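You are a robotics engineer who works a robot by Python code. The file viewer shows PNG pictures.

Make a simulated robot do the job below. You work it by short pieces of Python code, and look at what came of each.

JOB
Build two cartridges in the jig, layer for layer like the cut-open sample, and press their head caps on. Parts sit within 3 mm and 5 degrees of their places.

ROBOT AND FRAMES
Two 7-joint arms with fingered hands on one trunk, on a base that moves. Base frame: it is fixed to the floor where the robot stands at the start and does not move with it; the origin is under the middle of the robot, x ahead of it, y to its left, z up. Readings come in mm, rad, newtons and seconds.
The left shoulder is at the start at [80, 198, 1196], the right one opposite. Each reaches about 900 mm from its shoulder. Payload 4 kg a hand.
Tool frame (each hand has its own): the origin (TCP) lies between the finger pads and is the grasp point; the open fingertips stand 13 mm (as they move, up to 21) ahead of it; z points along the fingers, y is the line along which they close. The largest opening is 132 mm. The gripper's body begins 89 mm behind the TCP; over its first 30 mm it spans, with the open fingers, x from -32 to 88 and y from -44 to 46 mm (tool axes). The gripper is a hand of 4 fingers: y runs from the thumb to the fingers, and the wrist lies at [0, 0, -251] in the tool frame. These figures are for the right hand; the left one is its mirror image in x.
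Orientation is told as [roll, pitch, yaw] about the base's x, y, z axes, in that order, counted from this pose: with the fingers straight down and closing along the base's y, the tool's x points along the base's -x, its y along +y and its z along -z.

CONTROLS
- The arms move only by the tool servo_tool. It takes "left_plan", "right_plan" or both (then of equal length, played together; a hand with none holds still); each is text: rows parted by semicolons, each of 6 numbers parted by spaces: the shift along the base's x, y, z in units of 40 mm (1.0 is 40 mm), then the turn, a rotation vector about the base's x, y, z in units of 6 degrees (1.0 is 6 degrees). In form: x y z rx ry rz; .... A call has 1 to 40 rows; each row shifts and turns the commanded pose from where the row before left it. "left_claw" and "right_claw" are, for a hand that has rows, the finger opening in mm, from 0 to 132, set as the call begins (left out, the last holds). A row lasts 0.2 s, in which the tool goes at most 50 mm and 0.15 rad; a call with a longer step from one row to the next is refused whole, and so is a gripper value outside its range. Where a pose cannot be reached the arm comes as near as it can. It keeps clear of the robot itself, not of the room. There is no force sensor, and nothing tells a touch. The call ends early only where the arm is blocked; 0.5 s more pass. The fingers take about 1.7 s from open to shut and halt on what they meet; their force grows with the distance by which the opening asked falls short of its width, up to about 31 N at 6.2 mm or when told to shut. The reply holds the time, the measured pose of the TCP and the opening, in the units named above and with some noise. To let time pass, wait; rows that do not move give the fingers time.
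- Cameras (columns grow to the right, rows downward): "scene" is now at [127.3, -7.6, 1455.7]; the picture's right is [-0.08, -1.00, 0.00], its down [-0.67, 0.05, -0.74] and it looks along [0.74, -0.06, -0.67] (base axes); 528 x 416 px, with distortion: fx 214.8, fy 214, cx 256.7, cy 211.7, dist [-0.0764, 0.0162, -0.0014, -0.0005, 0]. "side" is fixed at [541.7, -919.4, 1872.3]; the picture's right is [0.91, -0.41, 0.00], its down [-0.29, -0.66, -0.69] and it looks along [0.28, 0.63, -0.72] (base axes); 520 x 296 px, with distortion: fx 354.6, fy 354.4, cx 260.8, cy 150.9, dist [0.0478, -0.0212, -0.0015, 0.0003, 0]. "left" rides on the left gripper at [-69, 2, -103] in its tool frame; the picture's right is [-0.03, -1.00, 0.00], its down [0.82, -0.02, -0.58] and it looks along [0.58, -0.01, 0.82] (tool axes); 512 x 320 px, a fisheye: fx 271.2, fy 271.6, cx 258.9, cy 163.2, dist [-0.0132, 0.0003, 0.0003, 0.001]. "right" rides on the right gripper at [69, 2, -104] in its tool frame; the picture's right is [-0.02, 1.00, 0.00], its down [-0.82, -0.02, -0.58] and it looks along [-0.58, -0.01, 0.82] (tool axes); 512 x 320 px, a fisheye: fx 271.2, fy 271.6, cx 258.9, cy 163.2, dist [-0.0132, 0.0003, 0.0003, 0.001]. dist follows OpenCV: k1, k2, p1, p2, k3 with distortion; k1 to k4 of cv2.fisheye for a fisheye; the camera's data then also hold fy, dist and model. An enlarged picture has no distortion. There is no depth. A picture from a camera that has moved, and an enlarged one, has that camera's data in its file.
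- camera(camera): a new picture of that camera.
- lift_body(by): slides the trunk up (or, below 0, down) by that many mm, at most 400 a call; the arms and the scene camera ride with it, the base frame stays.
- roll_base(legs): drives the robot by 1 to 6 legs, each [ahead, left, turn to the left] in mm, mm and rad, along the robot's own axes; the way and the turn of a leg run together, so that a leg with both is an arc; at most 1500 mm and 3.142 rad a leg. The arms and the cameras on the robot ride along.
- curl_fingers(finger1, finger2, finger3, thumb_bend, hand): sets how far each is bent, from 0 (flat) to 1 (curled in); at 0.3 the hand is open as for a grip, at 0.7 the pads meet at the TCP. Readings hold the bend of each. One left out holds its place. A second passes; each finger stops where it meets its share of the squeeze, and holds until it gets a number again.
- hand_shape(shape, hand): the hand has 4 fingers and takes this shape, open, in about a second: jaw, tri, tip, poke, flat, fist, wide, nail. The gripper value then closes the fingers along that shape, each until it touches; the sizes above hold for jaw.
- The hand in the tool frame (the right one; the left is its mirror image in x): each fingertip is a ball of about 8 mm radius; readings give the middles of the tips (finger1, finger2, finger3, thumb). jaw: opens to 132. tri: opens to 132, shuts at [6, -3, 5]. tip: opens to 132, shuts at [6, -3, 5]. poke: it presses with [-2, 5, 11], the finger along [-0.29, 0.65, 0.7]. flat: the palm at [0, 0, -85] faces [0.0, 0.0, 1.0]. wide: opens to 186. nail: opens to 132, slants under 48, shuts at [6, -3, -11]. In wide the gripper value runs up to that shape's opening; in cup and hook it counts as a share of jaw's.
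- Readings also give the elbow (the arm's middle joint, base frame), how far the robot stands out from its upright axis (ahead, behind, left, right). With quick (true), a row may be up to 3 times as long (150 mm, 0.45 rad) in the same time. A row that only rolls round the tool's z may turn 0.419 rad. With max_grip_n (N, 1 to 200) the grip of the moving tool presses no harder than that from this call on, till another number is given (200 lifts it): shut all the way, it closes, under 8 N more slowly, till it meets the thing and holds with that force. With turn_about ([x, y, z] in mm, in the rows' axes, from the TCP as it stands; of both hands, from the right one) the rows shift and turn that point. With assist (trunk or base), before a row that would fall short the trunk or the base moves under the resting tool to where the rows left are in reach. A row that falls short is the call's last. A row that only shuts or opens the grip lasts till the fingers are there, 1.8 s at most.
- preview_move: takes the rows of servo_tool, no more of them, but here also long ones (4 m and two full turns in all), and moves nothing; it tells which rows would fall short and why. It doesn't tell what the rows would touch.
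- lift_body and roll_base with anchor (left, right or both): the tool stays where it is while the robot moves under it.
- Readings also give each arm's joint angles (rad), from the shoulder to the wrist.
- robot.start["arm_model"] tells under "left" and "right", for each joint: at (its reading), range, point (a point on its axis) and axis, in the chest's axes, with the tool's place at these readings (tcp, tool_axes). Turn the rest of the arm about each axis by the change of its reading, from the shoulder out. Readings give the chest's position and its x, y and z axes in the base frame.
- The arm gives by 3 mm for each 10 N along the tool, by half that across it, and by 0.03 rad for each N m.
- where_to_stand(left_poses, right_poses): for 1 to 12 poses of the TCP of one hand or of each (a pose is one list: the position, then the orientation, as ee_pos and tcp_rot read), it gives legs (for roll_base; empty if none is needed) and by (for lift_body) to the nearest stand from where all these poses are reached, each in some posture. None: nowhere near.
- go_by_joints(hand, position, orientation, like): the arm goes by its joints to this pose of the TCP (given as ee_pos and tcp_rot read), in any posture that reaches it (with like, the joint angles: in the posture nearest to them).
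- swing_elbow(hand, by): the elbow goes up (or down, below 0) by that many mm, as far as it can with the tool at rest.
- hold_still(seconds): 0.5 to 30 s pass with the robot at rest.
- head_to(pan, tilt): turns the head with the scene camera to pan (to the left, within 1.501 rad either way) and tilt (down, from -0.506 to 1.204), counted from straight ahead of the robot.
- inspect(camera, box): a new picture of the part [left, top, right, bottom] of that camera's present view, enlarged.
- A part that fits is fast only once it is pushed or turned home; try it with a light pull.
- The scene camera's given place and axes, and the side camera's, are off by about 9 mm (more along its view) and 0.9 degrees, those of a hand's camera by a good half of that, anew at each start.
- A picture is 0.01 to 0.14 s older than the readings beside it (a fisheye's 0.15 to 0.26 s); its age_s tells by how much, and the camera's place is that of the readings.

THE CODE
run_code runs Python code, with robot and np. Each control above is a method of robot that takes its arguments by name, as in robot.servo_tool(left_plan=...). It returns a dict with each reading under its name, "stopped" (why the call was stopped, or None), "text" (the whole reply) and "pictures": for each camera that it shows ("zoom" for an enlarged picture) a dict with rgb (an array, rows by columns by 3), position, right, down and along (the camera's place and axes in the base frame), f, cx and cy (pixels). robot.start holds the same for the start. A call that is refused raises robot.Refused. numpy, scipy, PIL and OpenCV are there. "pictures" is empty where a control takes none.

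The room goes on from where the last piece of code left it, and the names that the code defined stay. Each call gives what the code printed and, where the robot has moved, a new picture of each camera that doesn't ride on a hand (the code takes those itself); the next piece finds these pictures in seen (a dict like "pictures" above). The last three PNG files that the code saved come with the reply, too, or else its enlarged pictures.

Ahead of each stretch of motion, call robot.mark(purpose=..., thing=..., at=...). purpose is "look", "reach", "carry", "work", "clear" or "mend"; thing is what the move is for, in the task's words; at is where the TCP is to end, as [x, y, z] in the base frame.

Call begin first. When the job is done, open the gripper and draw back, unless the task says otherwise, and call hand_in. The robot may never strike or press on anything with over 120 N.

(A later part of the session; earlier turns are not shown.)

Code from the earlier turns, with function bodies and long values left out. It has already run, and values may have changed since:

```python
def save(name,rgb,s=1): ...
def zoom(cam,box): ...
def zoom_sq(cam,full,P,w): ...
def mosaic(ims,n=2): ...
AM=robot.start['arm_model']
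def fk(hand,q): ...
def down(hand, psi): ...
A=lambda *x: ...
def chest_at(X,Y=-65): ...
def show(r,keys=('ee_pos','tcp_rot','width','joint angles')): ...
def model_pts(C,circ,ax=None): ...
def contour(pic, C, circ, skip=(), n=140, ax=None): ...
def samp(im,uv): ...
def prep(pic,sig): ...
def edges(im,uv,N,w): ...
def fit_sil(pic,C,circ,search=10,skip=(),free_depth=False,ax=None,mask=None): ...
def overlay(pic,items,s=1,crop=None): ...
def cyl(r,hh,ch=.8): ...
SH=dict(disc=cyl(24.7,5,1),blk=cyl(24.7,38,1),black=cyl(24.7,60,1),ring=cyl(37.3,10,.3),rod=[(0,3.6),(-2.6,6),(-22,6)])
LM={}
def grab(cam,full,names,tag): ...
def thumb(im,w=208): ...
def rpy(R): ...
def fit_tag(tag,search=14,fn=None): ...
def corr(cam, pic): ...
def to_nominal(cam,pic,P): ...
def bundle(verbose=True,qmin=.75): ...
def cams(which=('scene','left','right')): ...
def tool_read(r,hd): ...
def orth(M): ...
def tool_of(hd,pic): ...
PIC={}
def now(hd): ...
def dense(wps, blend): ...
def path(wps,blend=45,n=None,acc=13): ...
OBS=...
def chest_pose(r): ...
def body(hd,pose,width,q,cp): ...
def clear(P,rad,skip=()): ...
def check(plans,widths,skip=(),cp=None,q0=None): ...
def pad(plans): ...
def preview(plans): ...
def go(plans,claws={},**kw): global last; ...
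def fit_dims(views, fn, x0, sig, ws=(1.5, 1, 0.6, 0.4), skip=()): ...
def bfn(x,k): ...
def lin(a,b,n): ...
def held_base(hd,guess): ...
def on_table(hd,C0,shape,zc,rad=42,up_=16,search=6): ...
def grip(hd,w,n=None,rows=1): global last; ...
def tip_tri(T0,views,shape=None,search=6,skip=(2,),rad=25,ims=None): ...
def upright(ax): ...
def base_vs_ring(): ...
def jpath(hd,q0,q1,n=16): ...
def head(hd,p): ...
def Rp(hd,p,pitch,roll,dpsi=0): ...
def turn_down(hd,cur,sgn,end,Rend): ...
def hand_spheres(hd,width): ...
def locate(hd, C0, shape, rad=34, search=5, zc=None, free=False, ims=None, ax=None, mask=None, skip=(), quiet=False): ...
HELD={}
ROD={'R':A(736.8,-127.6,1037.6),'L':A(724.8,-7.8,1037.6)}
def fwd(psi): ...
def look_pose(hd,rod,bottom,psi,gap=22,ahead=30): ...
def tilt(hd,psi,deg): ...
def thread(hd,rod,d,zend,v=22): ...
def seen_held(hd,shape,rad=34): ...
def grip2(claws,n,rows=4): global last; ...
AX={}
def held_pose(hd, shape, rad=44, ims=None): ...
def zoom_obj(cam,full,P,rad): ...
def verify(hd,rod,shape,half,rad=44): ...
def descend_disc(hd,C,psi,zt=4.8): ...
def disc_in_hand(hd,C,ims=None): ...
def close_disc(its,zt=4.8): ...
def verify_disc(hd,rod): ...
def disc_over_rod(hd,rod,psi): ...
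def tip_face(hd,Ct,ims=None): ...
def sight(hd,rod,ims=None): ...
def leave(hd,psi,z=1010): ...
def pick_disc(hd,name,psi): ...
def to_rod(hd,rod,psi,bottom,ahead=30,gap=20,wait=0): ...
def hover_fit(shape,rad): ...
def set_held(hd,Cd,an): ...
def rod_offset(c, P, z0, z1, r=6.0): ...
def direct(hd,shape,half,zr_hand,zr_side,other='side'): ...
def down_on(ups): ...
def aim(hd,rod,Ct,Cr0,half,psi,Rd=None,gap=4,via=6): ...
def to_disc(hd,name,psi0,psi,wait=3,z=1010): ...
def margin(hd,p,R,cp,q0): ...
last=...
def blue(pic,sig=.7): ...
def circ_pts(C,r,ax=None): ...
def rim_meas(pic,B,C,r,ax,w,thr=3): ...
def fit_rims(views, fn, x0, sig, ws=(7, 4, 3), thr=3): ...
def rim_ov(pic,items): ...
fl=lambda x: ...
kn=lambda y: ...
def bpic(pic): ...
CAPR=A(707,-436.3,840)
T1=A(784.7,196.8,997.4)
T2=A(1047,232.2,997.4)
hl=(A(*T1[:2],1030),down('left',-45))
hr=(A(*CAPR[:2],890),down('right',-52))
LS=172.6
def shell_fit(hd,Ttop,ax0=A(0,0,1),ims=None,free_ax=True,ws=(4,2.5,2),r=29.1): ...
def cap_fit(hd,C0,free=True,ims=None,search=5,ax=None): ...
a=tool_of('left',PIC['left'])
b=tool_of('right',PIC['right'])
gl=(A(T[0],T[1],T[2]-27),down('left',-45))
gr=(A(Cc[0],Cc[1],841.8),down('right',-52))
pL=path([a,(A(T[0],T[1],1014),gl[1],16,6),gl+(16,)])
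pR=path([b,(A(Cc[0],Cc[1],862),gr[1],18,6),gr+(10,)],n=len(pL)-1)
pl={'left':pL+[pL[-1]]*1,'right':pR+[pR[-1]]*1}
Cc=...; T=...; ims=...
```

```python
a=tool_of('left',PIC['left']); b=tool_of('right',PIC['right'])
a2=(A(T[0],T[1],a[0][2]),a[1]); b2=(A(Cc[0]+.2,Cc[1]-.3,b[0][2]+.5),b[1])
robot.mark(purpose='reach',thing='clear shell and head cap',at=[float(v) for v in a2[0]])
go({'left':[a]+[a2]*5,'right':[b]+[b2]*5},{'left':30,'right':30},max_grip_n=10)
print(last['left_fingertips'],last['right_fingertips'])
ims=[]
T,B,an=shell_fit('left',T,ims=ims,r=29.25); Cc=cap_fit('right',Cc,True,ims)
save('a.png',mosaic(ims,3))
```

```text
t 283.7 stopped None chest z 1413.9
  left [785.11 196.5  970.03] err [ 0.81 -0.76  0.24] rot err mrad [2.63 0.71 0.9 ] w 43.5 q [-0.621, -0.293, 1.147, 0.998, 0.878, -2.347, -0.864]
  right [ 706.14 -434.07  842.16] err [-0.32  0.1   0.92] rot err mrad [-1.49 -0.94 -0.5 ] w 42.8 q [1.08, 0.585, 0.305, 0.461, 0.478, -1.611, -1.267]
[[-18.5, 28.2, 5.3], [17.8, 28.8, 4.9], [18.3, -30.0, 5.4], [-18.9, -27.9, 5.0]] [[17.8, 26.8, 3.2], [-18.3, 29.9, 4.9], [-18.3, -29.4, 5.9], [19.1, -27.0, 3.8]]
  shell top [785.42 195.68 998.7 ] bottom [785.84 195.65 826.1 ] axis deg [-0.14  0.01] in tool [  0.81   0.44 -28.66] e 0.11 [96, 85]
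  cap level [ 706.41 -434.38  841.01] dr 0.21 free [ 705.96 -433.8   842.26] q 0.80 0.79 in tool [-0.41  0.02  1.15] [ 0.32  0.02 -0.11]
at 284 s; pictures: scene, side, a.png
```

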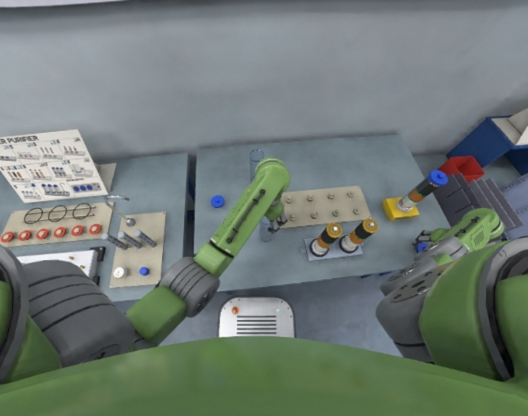

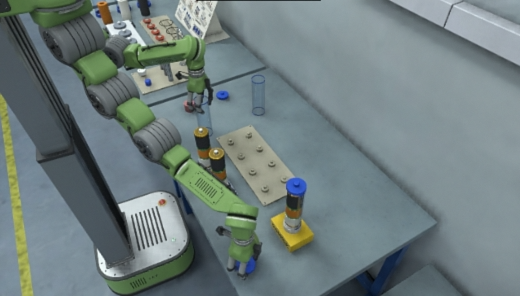

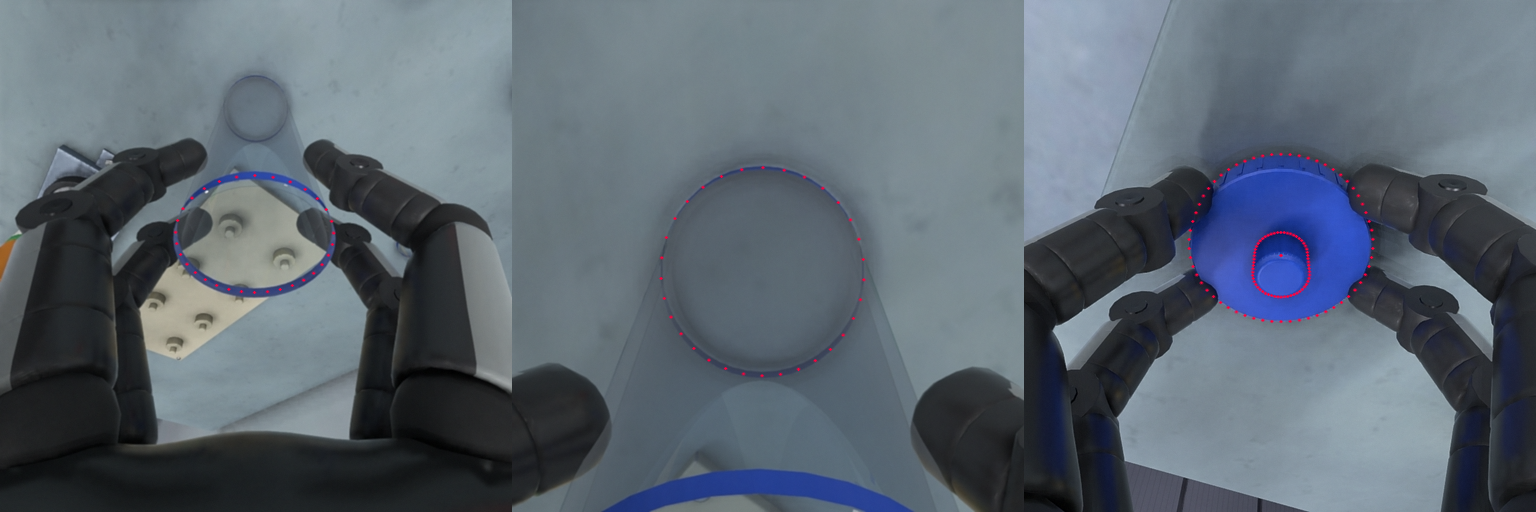

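```python
t,R=tool_of('left',PIC['left'])
HELD['left']=R.T@(T-t); AX['left']=R.T@an; print(HELD['left'],AX['left'])
tb,Rb=tool_of('right',PIC['right']); HELD['right']=Rb.T@(Cc-tb); AX['right']=Rb.T@A(0,0,1)
def shell_pose(P,zbot,psi):
    # hand pose with the shell upright, its lower edge at zbot over P
    R0=down('left',psi); Rd=upright(R0@AX['left'])@R0
    return (A(P[0],P[1],zbot+2+LS)-Rd@HELD['left'],Rd)
def shell_clear(p,skip=()):
    best=(1e9,)
    for i,(t,R) in enumerate(p):
        Tt=t+R@HELD['left']; a_=R@AX['left']; Bt=Tt-(LS+2)*a_
        for k,(x,y,r_,zt_) in OBS.items():
            if k in skip: continue
            dd=np.hypot(max(np.hypot(Bt[0]-x,Bt[1]-y)-r_-29.3,0),max(Bt[2]-zt_,0))
            if dd<best[0]: best=(round(dd,1),k,i)
    print('shell clear',best)
a=(t,R); e=shell_pose(ROD['R'],1037.6+9,-58)
pL=path([a,(t+[0,0,30],R,16,15),(A(835,30,1165),down('left',-50),42,70),(A(790,-85,e[0][2]+6),down('left',-56),36,35),e+(22,)],blend=50)
pl={'left':pL+[pL[-1]]*2}
shell_clear(pL,('t1',)); check(pl,{},skip=('t1',)); preview(pl)
```

```text
[  0.81   0.44 -28.66] [-0.  0. -1.]
shell clear (np.float64(8.6), 'rodR', 15)
left 17 rows; ik err 0.0 clear (94, 'stackL', 18, 'row', 5) q [-1.1   1.21  0.38  0.28  0.89 -2.36 -0.59]
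arm to arm 54 row 15
every row is in reach
at 284 s; pictures: scene, side
```

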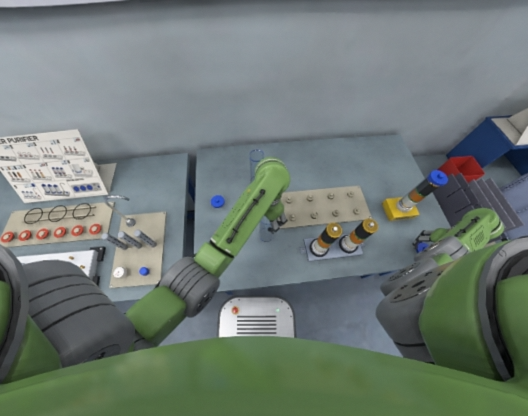

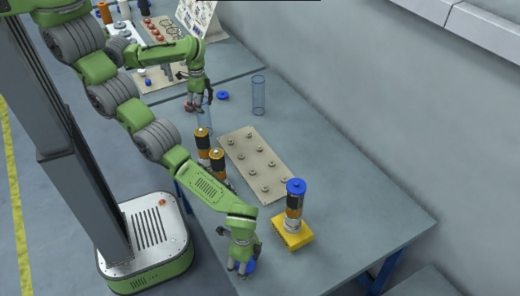

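```python
e2=shell_pose(ROD['R'],855,-58)
pf={'left':pL+path([e,e2+(30,)])[1:]}
check(pf,{},skip=('t1','stackR','rodR')); preview(pf)
```

```text
left 24 rows; ik err 0.6 clear (53, 'stackL', 3, 'row', 24) q [-1.1   1.31 -0.21  0.33  0.53 -1.72 -0.95]
arm to arm 49 row 17
every row is in reach
at 284 s; pictures: scene, side
```

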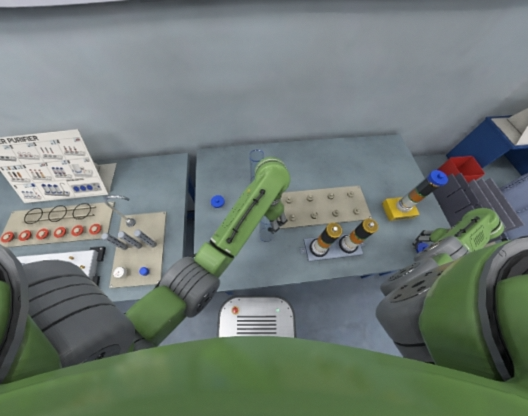

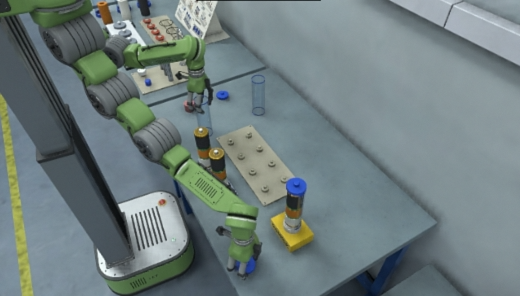

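```python
b=tool_of('right',PIC['right'])
pR=path([b,(b[0]+[0,0,30],b[1],12)])
pl={'left':pL+[pL[-1]]*2,'right':pR}
robot.mark(purpose='carry',thing='clear shell to the right stack',at=[float(v) for v in e[0]])
go(pl)
t,R=tool_of('left',PIC['left']); ims=[]
T,B,an=shell_fit('left',t+R@HELD['left'],R@AX['left'],ims=ims,r=29.25)
ims.append(zoom_obj('left',PIC['left'],A(737,-127,930),75)['rgb'])
save('a.png',mosaic(ims,3))
```

```text
t 287.9 stopped None chest z 1416.2
  left [ 737.39 -126.08 1192.07] err [ 0.78  0.63 -0.47] rot err mrad [-5.53 -1.17  4.83] w 43.2 q [-1.103, 1.157, 0.461, 0.244, 0.887, -2.358, -0.593]
  right [ 705.27 -434.23  871.41] err [-0.87 -0.16 -0.75] rot err mrad [0.3  0.86 0.27] w 43.0 q [1.079, 0.483, 0.461, 0.511, 0.536, -1.745, -1.21]
  shell top [ 737.58 -126.95 1220.45] bottom [ 737.72 -127.82 1047.85] axis deg [-0.05  0.29] in tool [  0.95   0.5  -28.37] e 0.11 [95, 87]
at 288 s; pictures: scene, side, a.png
```

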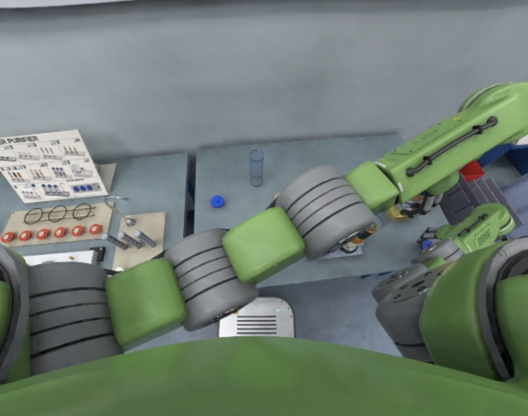

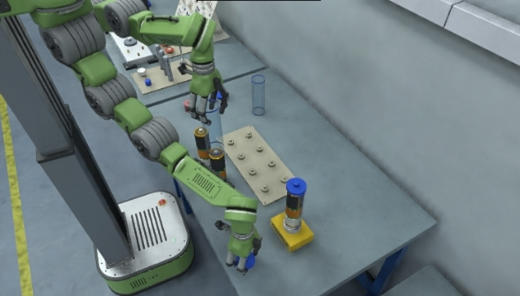

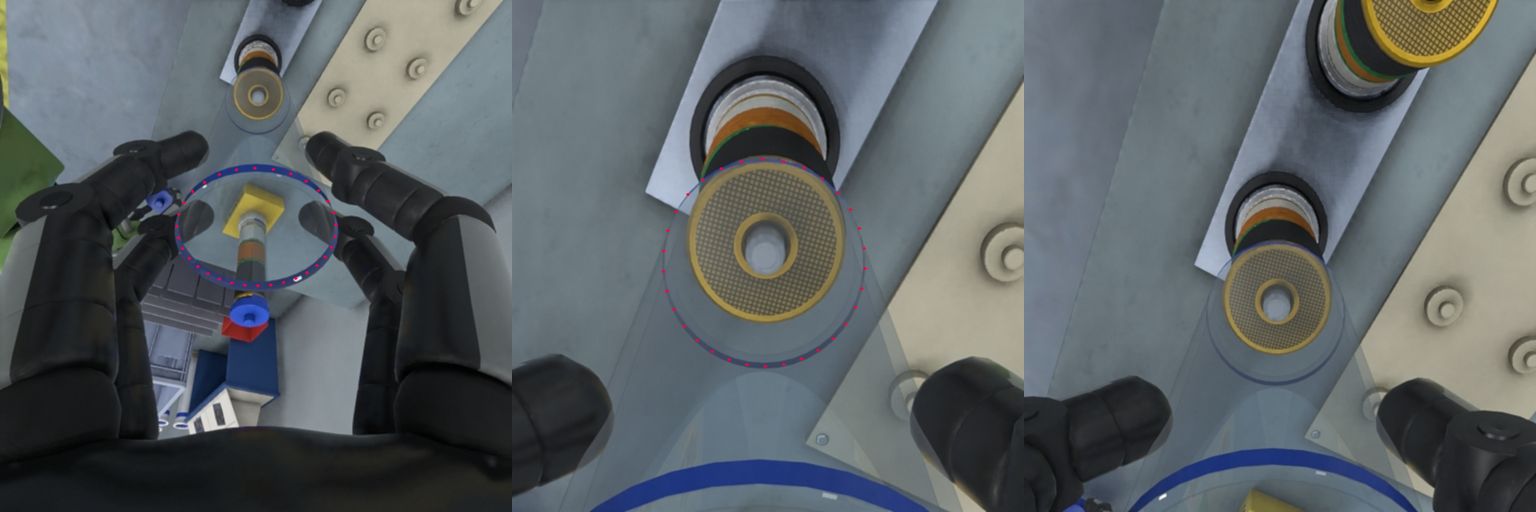

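```python
def gpic(pic):
    lab=prep(pic,.5); p=dict(pic); p['rgb']=np.dstack([(np.clip((lab[...,2]-4)/18,0,1)*220).astype(np.uint8)]*3); return p
def stack_fit(hd,rod,ims):
    P=ROD[rod]; G0=A(P[0],P[1],1020.3)
    c=corr(hd,zoom_obj(hd,PIC[hd],G0,26)); g=gpic(c)
    C,q,dr=fit_sil(g,G0,SH['disc'],4); G=c['position']+(C-c['position'])*(G0[2]-c['position'][2])/(C[2]-c['position'][2])
    Cf=fit_sil(g,C,SH['disc'],0,free_depth=True)[0]
    print('  gold',G,'q %.2f dr %.2f'%(q,dr),'free',Cf)
    Ct,_,q=locate(hd,P,SH['rod'][:2]+[(-12,6)],rad=14,search=3,skip=(2,))
    Cr,_,q2=locate(hd,LM['ring'+rod][0],SH['ring'],rad=50,search=5,ims=ims)
    ims.append(overlay(c,[(G,SH['disc']),(Ct,SH['rod'][:2])]))
    return G,Ct,Cr
ims=[]; G,Ct,Cr=stack_fit('left','R',ims)
print('gold-bottom',(G-B)[:2],'tip-bottom',(Ct-B)[:2],'ring-bottom',(Cr-B)[:2])
D0=robot.camera(camera='side')['pictures']['side']
cs=corr('side',zoom_sq('side',D0,A(737,-127,1035),24))
x,e_,n=fit_rims([(cs,0)],lambda x,k:(B+A(x[0],x[1],0),29.25,None),[0,0],np.array([3,3]),ws=(4,2.5,2),thr=2); Bs=B+A(*x,0)
C,q,dr=fit_sil(gpic(cs),A(737,-127.5,1020.3),SH['disc'],4); Gs=cs['position']+(C-cs['position'])*(1020.3-cs['position'][2])/(C[2]-cs['position'][2])
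print('side: bottom',Bs,n,'gold',Gs,q,dr,'diff',(Gs-Bs)[:2])
cs2=dict(cs); cs2['rgb']=rim_ov(cs,[(Bs,29.25,None)]); ims.append(overlay(cs2,[(Gs,SH['disc'])]))
save('a.png',mosaic(ims,3))
```

```text
gold [ 738.   -127.47 1020.3 ] q 0.88 dr -0.11 free [ 738.18 -127.75 1019.  ]
   left level at [ 737.49 -126.99 1037.6 ] d [0.69 0.61 0.  ] q 1.00 dr -0.02 in tool [  0.21  -0.62 154.47]
   left level at [ 736.78 -127.78  837.61] d [ 0.2  -0.49  0.  ] q 0.78 dr -0.28 in tool [ -0.3   -0.92 354.46]
gold-bottom [0.28 0.35] tip-bottom [-0.22  0.83] ring-bottom [-0.94  0.04]
side: bottom [ 736.45 -126.86 1047.85] [96] gold [ 737.74 -126.41 1020.3 ] 0.8714285714285714 0.22431341551011114 diff [1.29 0.44]
at 288 s; pictures: a.png
```

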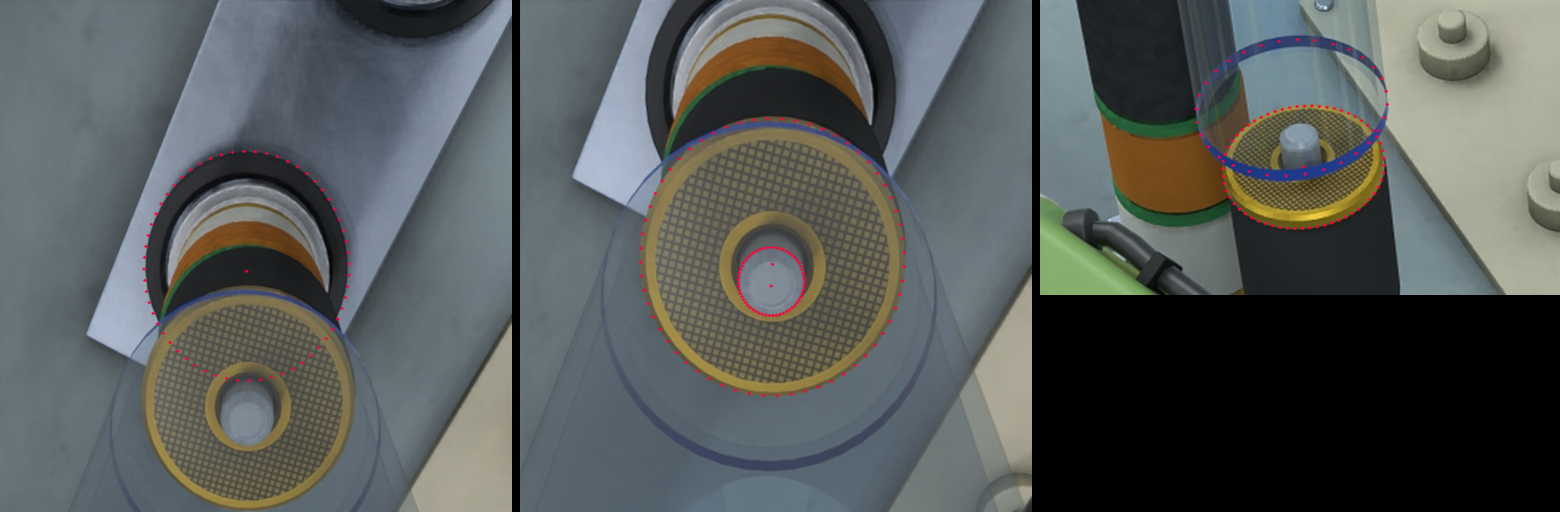

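```python
t,R=tool_of('left',PIC['left']); HELD['left']=R.T@(T-t); AX['left']=R.T@an
zb=B[2]-2; dxy=A(.5,.4,0)
def zt(z): return t+dxy+[0,0,z-zb]
pL=path([(t,R),(zt(1030),R,10,2),(zt(1012),R,6,2),(zt(946)+[-.3,-.1,0],R,18)])
pl={'left':pL+[pL[-1]]}
print([round(p[0][2]-t[2]+zb) for p in pL])
if preview(pl):
    robot.mark(purpose='carry',thing='clear shell down over the right stack',at=[737,-127,1003])
    go(pl)
    t,R=tool_of('left',PIC['left']); ims=[]
    T,B,an=shell_fit('left',t+R@HELD['left'],R@AX['left'],ims=ims,r=29.25)
    D0=robot.camera(camera='side')['pictures']['side']; ims.append(zoom_sq('side',D0,A(737,-127,960),36)['rgb'])
    save('a.png',mosaic(ims,3))
```

```text
[1046, 1037, 1028, 1022, 1016, 1007, 990, 972, 955, 946]
every row is in reach
t 290.3 stopped None chest z 1416.2
  left [ 737.76 -124.08 1093.55] err [0.16 1.69 1.33] rot err mrad [ 0.57 -3.    0.93] w 43.1 q [-1.101, 1.023, 0.346, 0.372, 0.754, -2.152, -0.728]
  shell top [ 737.99 -124.84 1122.04] bottom [ 738.3  -126.28  949.44] axis deg [-0.1   0.48] in tool [  0.91   0.32 -28.48] e 0.05 [92, 39]
at 290 s; pictures: scene, side, a.png
```

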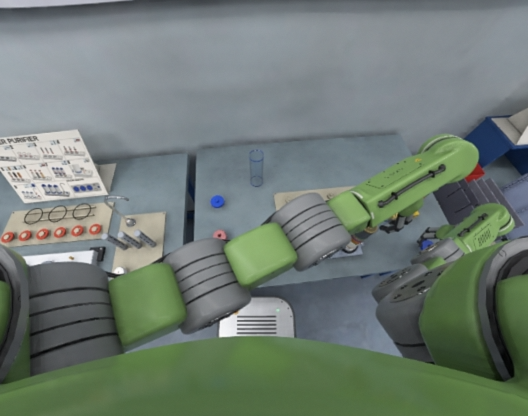

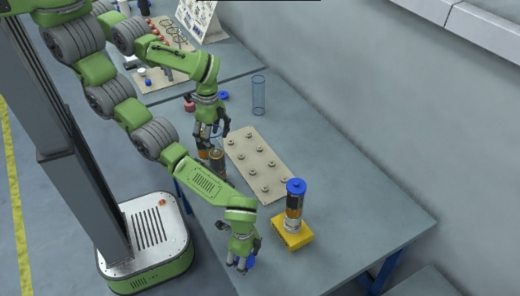

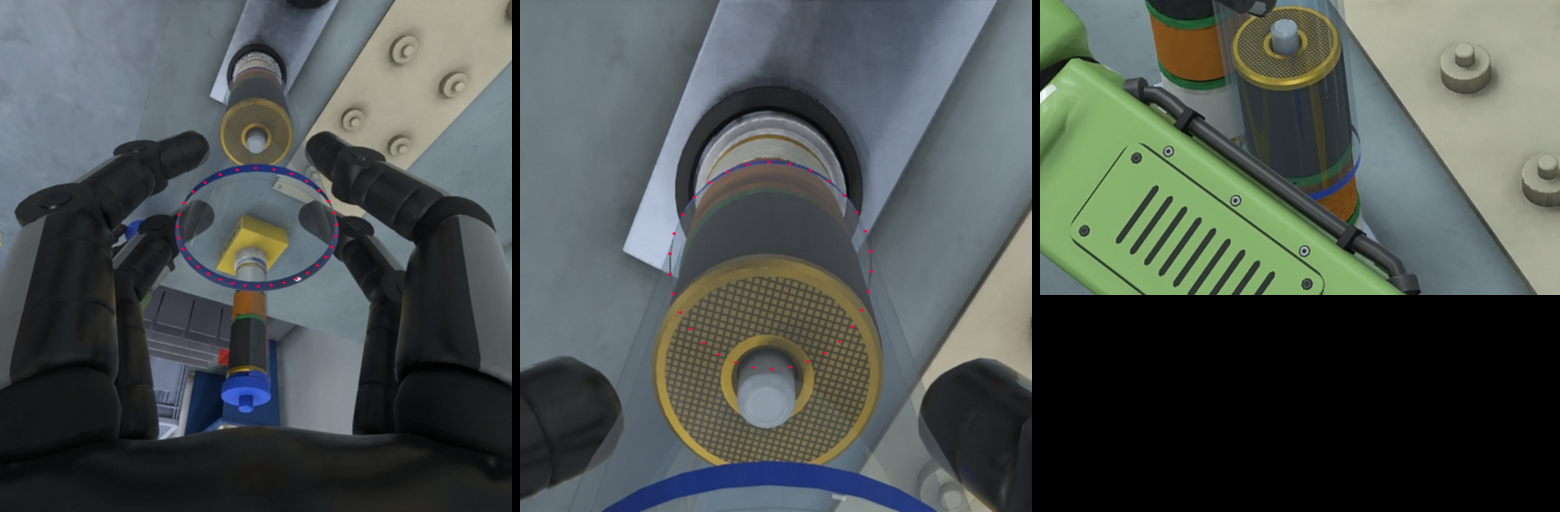

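```python
ims=[]; G,Ct,Cr=stack_fit('left','R',ims)
axp=lambda z:B+an*(z-B[2])/an[2]
print('gold-axis',(G-axp(1020))[:2],'tip-axis',(Ct-axp(1037))[:2],'ring-bottom',(Cr-B)[:2],'ring-top',(Cr-T)[:2])
dxy=A(*(.5*(Cr-B)+.5*(.5*(Ct+G)-T))[:2],0); print(dxy)
zb=B[2]-2
def zt(z,s=1): return t+s*dxy+[0,0,z-zb]
pL=path([(t,R),(zt(872),R,20,3),(zt(855.8),R,6)])
pl={'left':pL+[pL[-1]]}
print([round(p[0][2]-t[2]+zb) for p in pL])
if np.linalg.norm(dxy)<2.5 and preview(pl):
    robot.mark(purpose='carry',thing='clear shell down onto the right base',at=[737,-127,1002])
    go(pl)
    t,R=tool_of('left',PIC['left']); ims=[]
    T,B,an=shell_fit('left',t+R@HELD['left'],R@AX['left'],ims=ims,r=29.25)
    ims.append(zoom_obj('left',PIC['left'],A(737,-127,857),30)['rgb'])
    save('a.png',mosaic(ims,3))
```

```text
gold [ 738.91 -127.95 1020.3 ] q 0.79 dr 0.06 free [ 738.65 -127.54 1021.4 ]
   left level at [ 738.56 -127.6  1037.6 ] d [1.76 0.   0.  ] q 1.00 dr 0.03 in tool [ 3.11  0.98 55.97]
   left level at [ 738.34 -128.19  837.61] d [ 1.76 -0.9   0.  ] q 0.77 dr -0.22 in tool [  2.47   0.73 255.96]
gold-axis [ 0.74 -2.26] tip-axis [ 0.42 -2.05] ring-bottom [ 0.04 -1.91] ring-top [ 0.35 -3.35]
[ 0.4  -2.42  0.  ]
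[947, 937, 920, 902, 885, 872, 866, 861, 856]
every row is in reach
t 292.6 stopped None chest z 1414.0
  left [ 737.44 -126.92 1001.8 ] err [-0.71 -0.42 -0.11] rot err mrad [ 1.4   1.83 -2.12] w 43.6 q [-1.103, 1.213, -0.009, 0.239, 0.534, -1.726, -0.946]
  shell top [ 737.8  -127.95 1030.42] bottom [ 737.49 -127.95  857.82] axis deg [0.1 0. ] in tool [  1.15   0.38 -28.62] e 0.07 [91, 42]
at 293 s; pictures: scene, side, a.png
```

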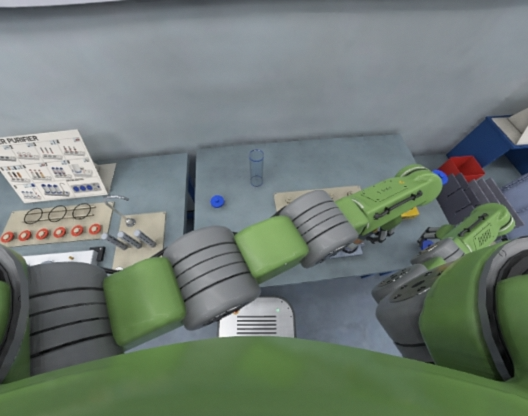

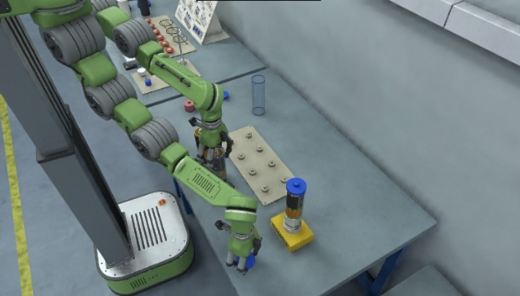

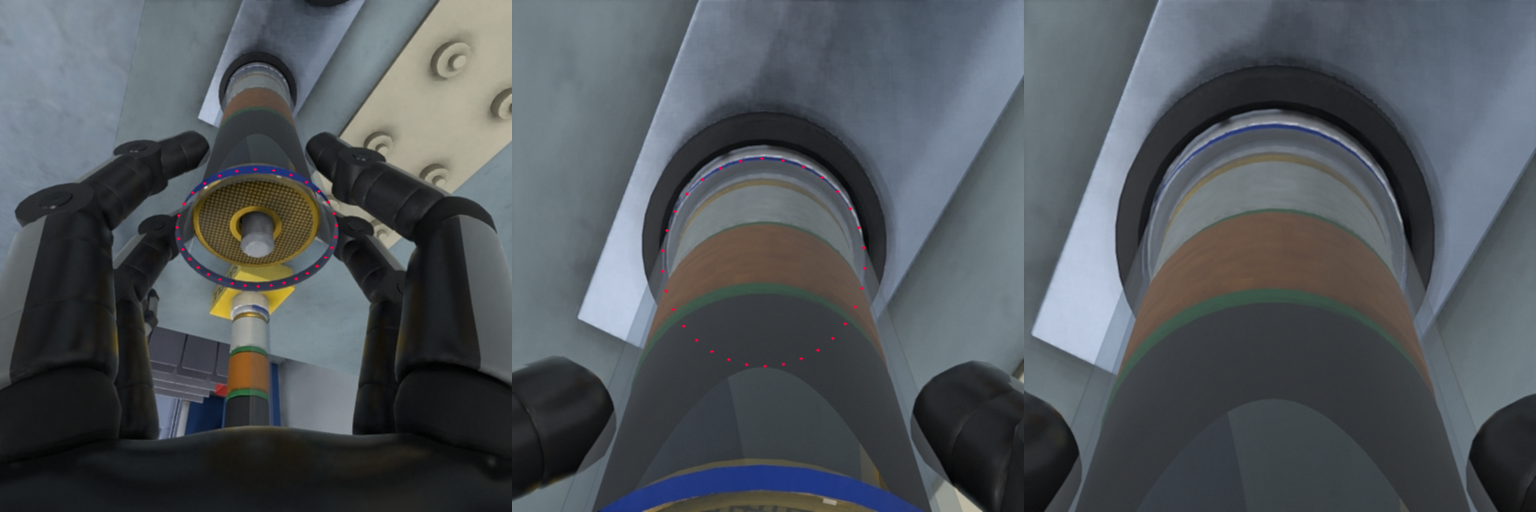

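```python
ims=[]
Ct,it,q=locate('left',A(737.5,-127.6,1037.6),SH['rod'][:2]+[(-12,6)],rad=14,search=3,skip=(2,),free=True,ims=ims)
c=corr('left',zoom_obj('left',PIC['left'],A(737.5,-127.6,1020.3),26)); Cf,q,_=fit_sil(gpic(c),A(737.5,-127.6,1020.3),SH['disc'],3,free_depth=True); print('gold',Cf,q,'rim centre',T)
OBS['stackR']=(736.8,-127.6,29.5,1033); OBS.pop('t1',None); OBS.pop('capR',None)
a=tool_of('left',PIC['left']); b=tool_of('right',PIC['right'])
h2=(A(*T2[:2],1030),down('left',-20))
pL=path([a,(A(*a[0][:2],1070),a[1],28,22),(A(1020,200,1062),down('left',-24),44,40),h2+(22,)],blend=50)
pf={'left':pL+path([h2,(A(*T2[:2],970),h2[1],20)])[1:]}
check(pf,{'left':64},skip=('stackR','t2')); preview(pf)
```

```text
left free at [ 737.48 -127.04 1037.86] d [-0.02  0.56  0.26] q 1.00 dr 0.03 in tool [  0.22   0.2  -36.06]
gold [ 737.21 -127.68 1022.18] 0.6 rim centre [ 737.8  -127.95 1030.42]
left 20 rows; ik err 4.5 clear (17, 'rodR', 18, 'row', 4) q [-0.32  1.27 -0.21  0.33  0.49 -1.64 -1.1 ]
arm to arm 62 row 0
left hand would fall short: row 19, 20 (row 19: the arm is stretched; short by 7.0 mm and 0.0 rad; the last pose is in reach with the trunk moved by -50.0 mm; with assist the robot looks for a place from which the rows are in reach)
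at 293 s; pictures: scene, side, 1084_zoom.png, 1085_zoom.png
```

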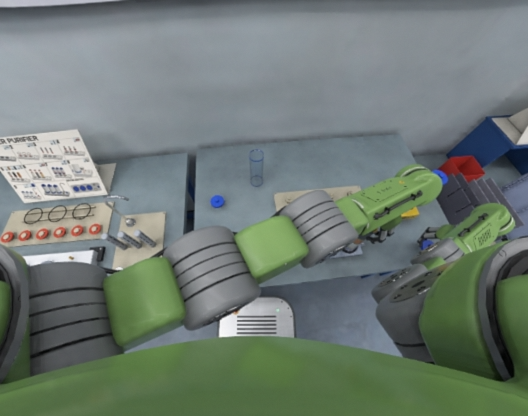

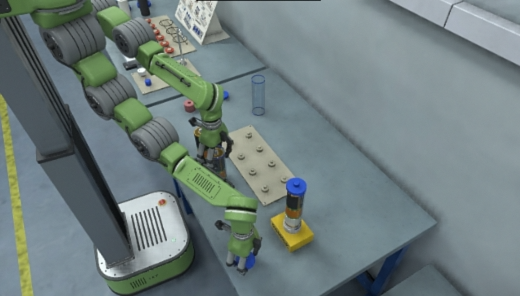

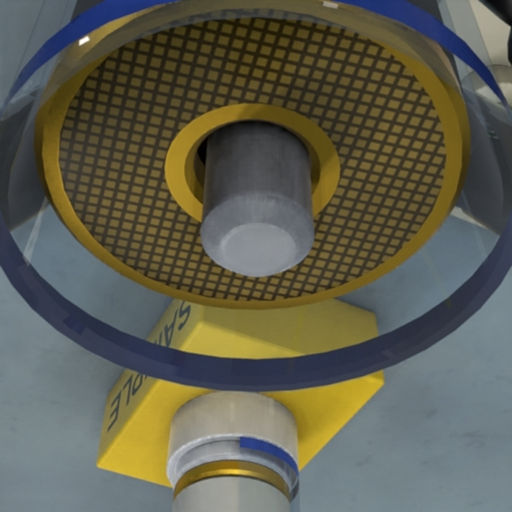

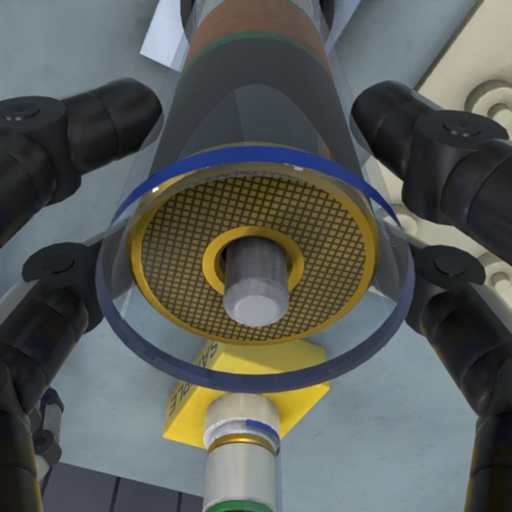

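```python
robot.mark(purpose='clear',thing='clear shell on the right cartridge',at=[737.4,-127,1002])
grip('left',62)
t,R=now('left'); ims=[]
T,B,an=shell_fit('left',T,an,ims=ims,r=29.25)
Ct,it,q=locate('left',A(737.5,-127.6,1037.6),SH['rod'][:2]+[(-12,6)],rad=14,search=3,skip=(2,),free=True,ims=ims)
Cr,_,q2=locate('left',LM['ringR'][0],SH['ring'],rad=50,search=5)
print('tip-rim',Ct-T,'tip-ring',Ct-Cr)
REL={'R':dict(tip_rim=Ct-T,tip_ring=Ct-Cr)}
save('a.png',mosaic(ims,3))
```

```text
grip left dt 1.2 w 61.4 [[-17.8, 39.5, 4.6], [17.6, 37.4, 5.9], [17.8, -38.7, 5.5], [-18.3, -39.1, 4.7]] None
  shell top [ 737.15 -127.66 1029.87] bottom [ 737.22 -127.75  857.27] axis deg [-0.02  0.03] in tool [  0.42   0.57 -27.66] e 0.07 [95, 44]
   left free at [ 737.33 -127.33 1038.34] d [-0.17  0.27  0.74] q 1.00 dr 0.04 in tool [  0.26   0.27 -36.13]
   left level at [ 737.33 -128.32  837.61] d [ 0.75 -1.03  0.  ] q 0.69 dr -0.30 in tool [  0.47  -0.23 164.6 ]
tip-rim [0.19 0.33 8.47] tip-ring [  0.01   0.99 200.73]
at 294 s; pictures: scene, side, a.png
```

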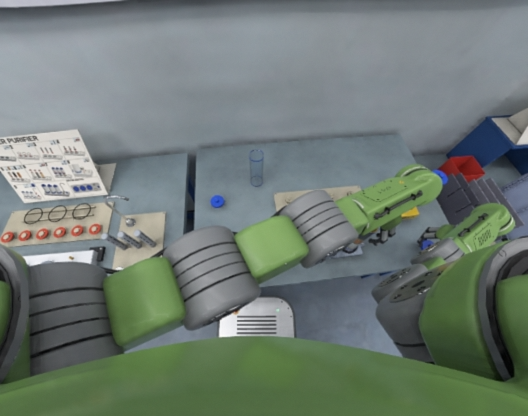

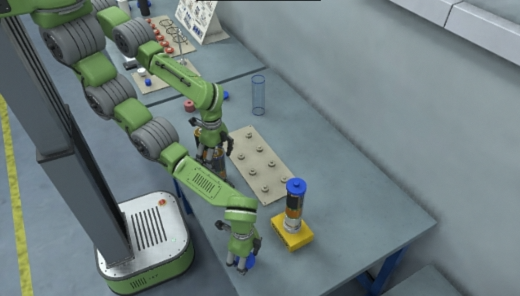

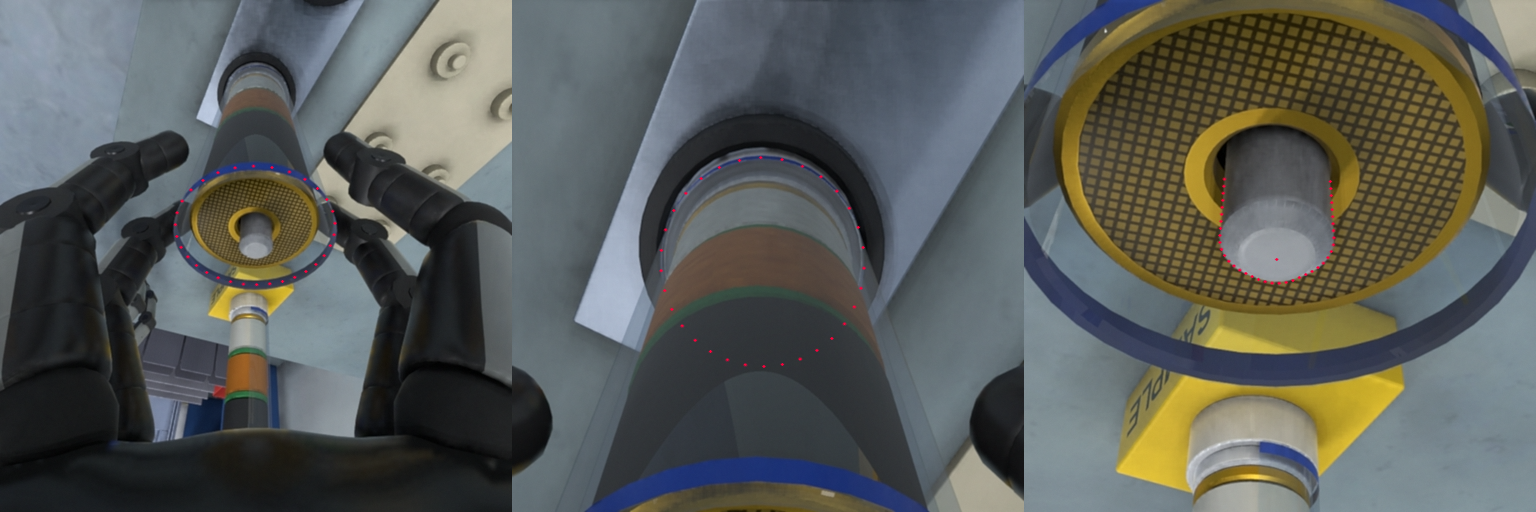

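```python
SH['cap']=[(0,28.55),(-.7,29.25),(-10,29.25)]
def cap_held(hd,ims=None):
    t,R=tool_of(hd,PIC[hd]); C0=t+R@HELD[hd]; a0=R@AX[hd]; c=corr(hd,zoom_obj(hd,PIC[hd],C0,34)); b=bpic(c)
    C,q,_=fit_sil(b,C0,SH['cap'],3,free_depth=True,ax=a0); e1,e2=R[:,0],R[:,1]
    fn=lambda x,k:(C+x[:3],SH['knob'] if k else SH['cap'],a0+x[3]*e1+x[4]*e2)
    x,e=fit_dims([(b,0)],fn,np.zeros(5),np.array([2,2,2,.05,.05]),ws=(1,.6,.4))
    Cn,_,an=fn(x,0); an=an/np.linalg.norm(an)
    print('  ',hd,'cap',Cn,'held',R.T@(Cn-t),'axis deg',np.degrees(an[:2]),'in tool',np.degrees((R.T@an)[:2]),'q %.2f e %.2f'%(q,e))
    if ims is not None: ims.append(overlay(c,[(Cn,SH['cap'],(),an),(Cn,SH['cap'][:1],(),an),(Cn,SH['knob'],(),an)]))
    return Cn,an
now('right'); ims=[]; Cn,an_c=cap_held('right',ims)
D0=robot.camera(camera='side')['pictures']['side']; ims.append(zoom_sq('side',D0,Cn,22)['rgb'])
ims.append(zoom_obj('left',PIC['left'],Cn,30)['rgb'])
save('a.png',mosaic(ims,3))
tb,Rb=tool_of('right',PIC['right']); HELD['right']=Rb.T@(Cn-tb)
a=tool_of('left',PIC['left']); b=(tb,Rb)
h2=(A(*T2[:2],1030),tilt('left',-20,4))
pL=path([a,(A(*a[0][:2],1070),a[1],28,22),(A(1020,200,1062),tilt('left',-24,3),44,40),h2+(22,)],blend=50)
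Rd=down('right',-25); ec=(ROD['R']+A(0,0,17+9)-Rd@HELD['right'],Rd)
pR=[b]*3+path([b,(A(722,-330,1050),down('right',-42),36,70),(A(733,-190,1072),down('right',-30),34,40),ec+(22,)],blend=50)
pl={'left':pL+[pL[-1]]*2,'right':pR+[pR[-1]]*2}
print(len(pL),len(pR),h2[1][:,2])
check(pl,{'left':64},skip=('stackR','t2')); preview(pl)
preview({'left':pL+path([h2,(A(*T2[:2],970),h2[1],20)])[1:]})
```

```text
right cap [ 705.82 -434.33  869.63] held [-0.5   0.32  1.78] axis deg [-0.9  2.6] in tool [2.6  0.74] q 0.71 e 0.07
17 19 [ 0.07 -0.02 -1.  ]
left 18 rows; ik err 0.0 clear (17, 'rodR', 18, 'row', 4) q [-0.32  0.89  0.5   0.19  0.58 -1.83 -1.02]
right 20 rows; ik err 0.0 clear (15, 'rodR', 18, 'row', 16) q [ 0.53 -0.77  1.66  1.14  1.18 -2.74 -0.48]
arm to arm 64 row 0
every row is in reach
every row is in reach
at 294 s; pictures: scene, side, a.png
```

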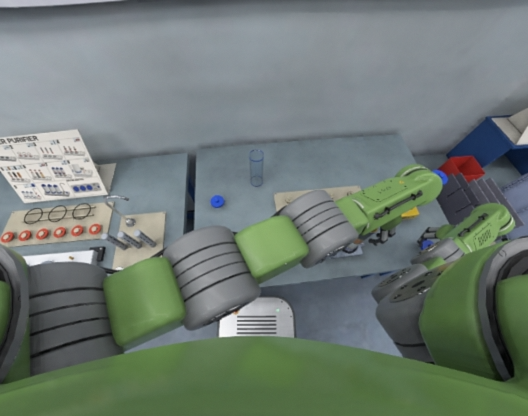

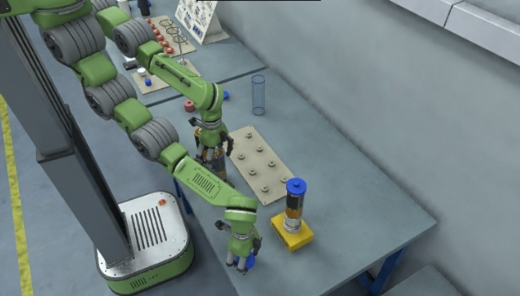

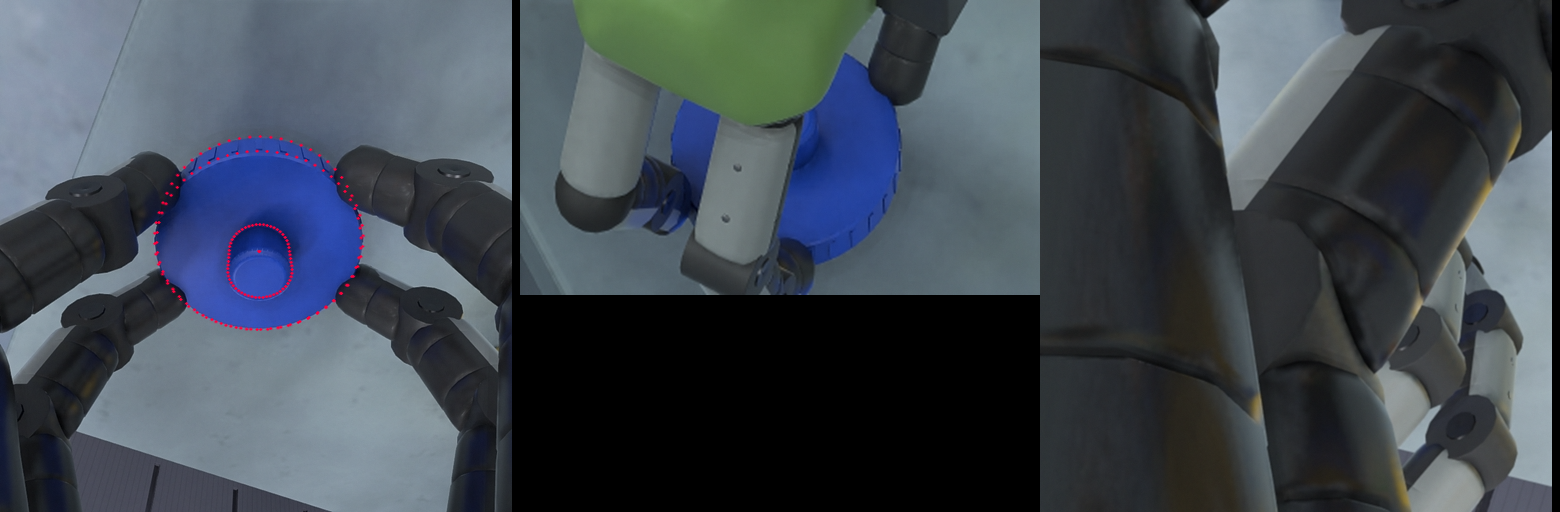

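```python
robot.mark(purpose='carry',thing='head cap to the right cartridge',at=[float(v) for v in ec[0]])
go(pl,{'left':66})
ims=[]
T2t,B2,an2=shell_fit('left',T2,free_ax=False,r=29.25,ims=ims)
Cn,an_c=cap_held('right',ims)
ims.append(zoom_obj('right',PIC['right'],A(737,-127.5,1000),50)['rgb'])
D0=robot.camera(camera='side')['pictures']['side']; ims.append(zoom_sq('side',D0,A(737,-127.5,1040),22)['rgb'])
S0=robot.camera(camera='scene')['pictures']['scene']; ims.append(zoom_obj('scene',S0,A(737,-127.5,1040),30)['rgb'])
save('a.png',mosaic(ims,3))
```

```text
t 298.3 stopped stopped in row 19 (right hand): the arm was blocked; the commanded pose is now the measured one chest z 1412.2
  left [1046.21  232.84 1028.96] err [-0.79  0.64 -1.04] rot err mrad [3.39 1.77 0.46] w 64.9 q [-0.33, 0.859, 0.4, 0.415, 0.639, -1.96, -0.948]
  right [ 738.18 -132.92 1068.09] err [ 1.97 -5.25  2.72] rot err mrad [  0.33  -6.55 -14.1 ] w 42.4 q [0.552, -0.766, 1.681, 1.119, 1.178, -2.728, -0.499]
  shell top [1048.32  230.89  997.02] bottom [1048.32  230.89  824.42] axis deg [0. 0.] in tool [ 0.51  1.19 32.04] e 0.08 [94, 83]
   right cap [ 739.27 -133.22 1066.18] held [-1.09  0.2   1.93] axis deg [-1.29  1.07] in tool [1.29 0.58] q 0.74 e 0.07
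at 298 s; pictures: scene, side, a.png
```

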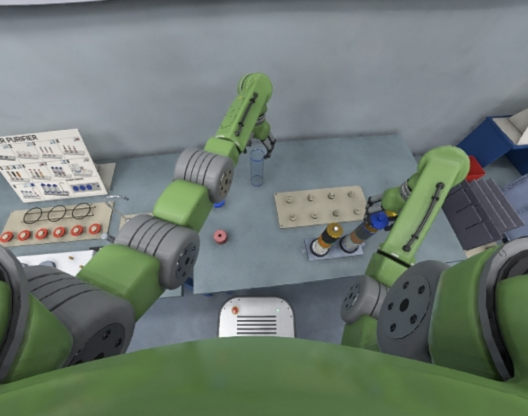

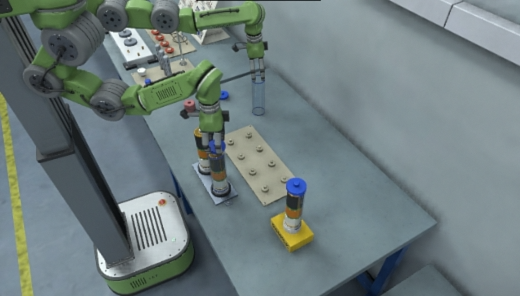

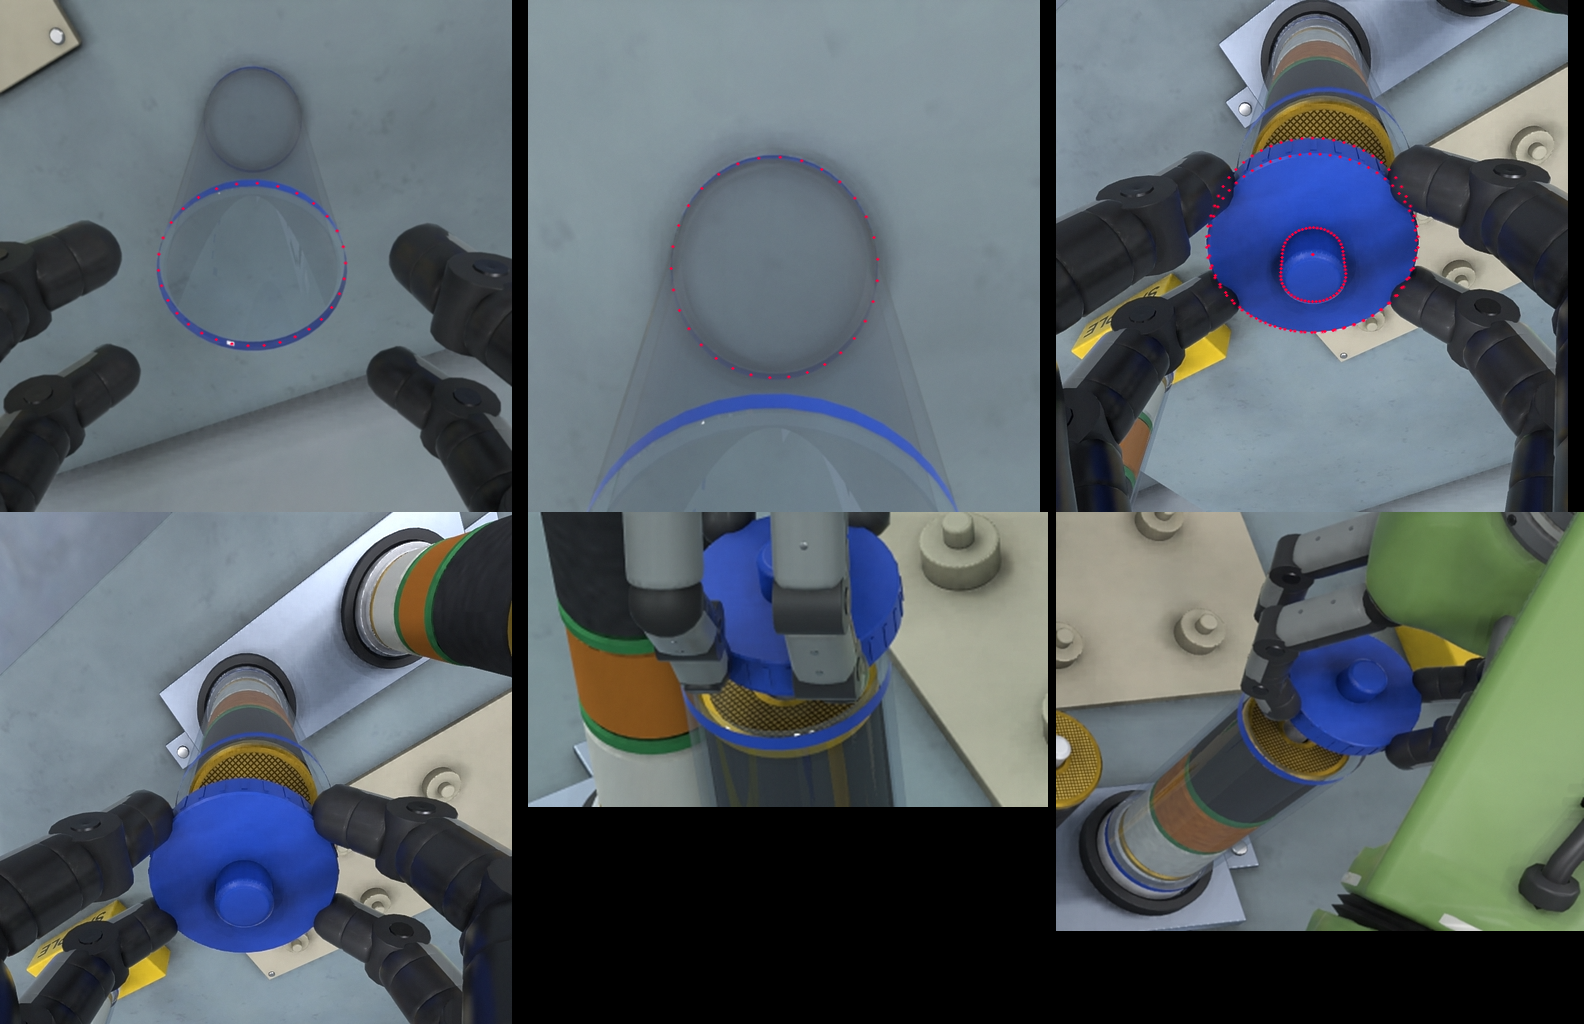

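```python
print(last['text'])
print(AM['right']['range'])
cp=chest_pose(last); print(fk('right',np.array(last['right_joint angles']))[2]@cp[1].T+cp[0])
save('a.png',zoom('side',[0,20,260,170])['rgb'],2.5)
save('b.png',zoom('scene',[280,130,528,400])['rgb'],2)
```

```text
t: 298.3
left_ee_pos: [1048.2, 232.7, 1027.8]
left_tcp_rot: [-0.004, 0.066, 2.793]
left_width: 64.9
left_shape: jaw
left_bend: [0.5, 0.5, 0.5, 0.49]
left_fingertips: [[-17.6, 39.6, 6.0], [18.2, 41.0, 4.6], [17.6, -41.4, 4.5], [-18.9, -40.3, 4.7]]
left_joint angles: [-0.33, 0.859, 0.4, 0.415, 0.639, -1.96, -0.948]
left_elbow: [737.6, 342.1, 1285.4]
right_ee_pos: [739.9, -132.1, 1067.2]
right_tcp_rot: [0.003, -0.007, -0.45]
right_width: 42.4
right_shape: jaw
right_bend: [0.59, 0.57, 0.57, 0.57]
right_fingertips: [[17.9, 26.5, 4.8], [-18.3, 29.9, 4.9], [-18.3, -29.4, 5.9], [18.5, -27.4, 3.5]]
right_joint angles: [0.552, -0.766, 1.681, 1.119, 1.178, -2.728, -0.499]
right_elbow: [487.4, 18.3, 1217.0]
left joints allow a turn about the tool's z of: [2.094, -4.014]
right joints allow a turn about the tool's z of: [3.491, -2.618]
trunk travel left (down, up): [-822.0, 18.0]
robot x, y, heading: [375.0, 238.7, -0.005]
stands out: [719.0, 275.0, 282.0, 442.0]
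chest position: [379.5, 238.3, 1412.2]
chest axes: [[1.0, -0.0021, -0.0026], [0.0021, 1.0, 0.001], [0.0026, -0.001, 1.0]]
head pan, tilt: [-0.002, 1.101]
stopped in row 19 (right hand): the arm was blocked; the commanded pose is now the measured one
[[-1.8675, 1.8675], [-1.15192, 2.16421], [-0.45379, 1.65806], [0.03491, 2.56563], [-2.86234, 2.86234], [-2.86234, 2.86234], [-3.00197, 3.00197]]
[[ 455.55   40.84 1512.3 ]
 [ 455.6    40.93 1412.2 ]
 [ 356.67  102.23 1291.13]
 [ 488.58   20.72 1217.27]
 [ 576.53  -33.77 1228.67]
 [ 734.27 -131.48 1321.34]
 [ 735.17 -131.58 1251.35]]
at 298 s; pictures: a.png, b.png
```

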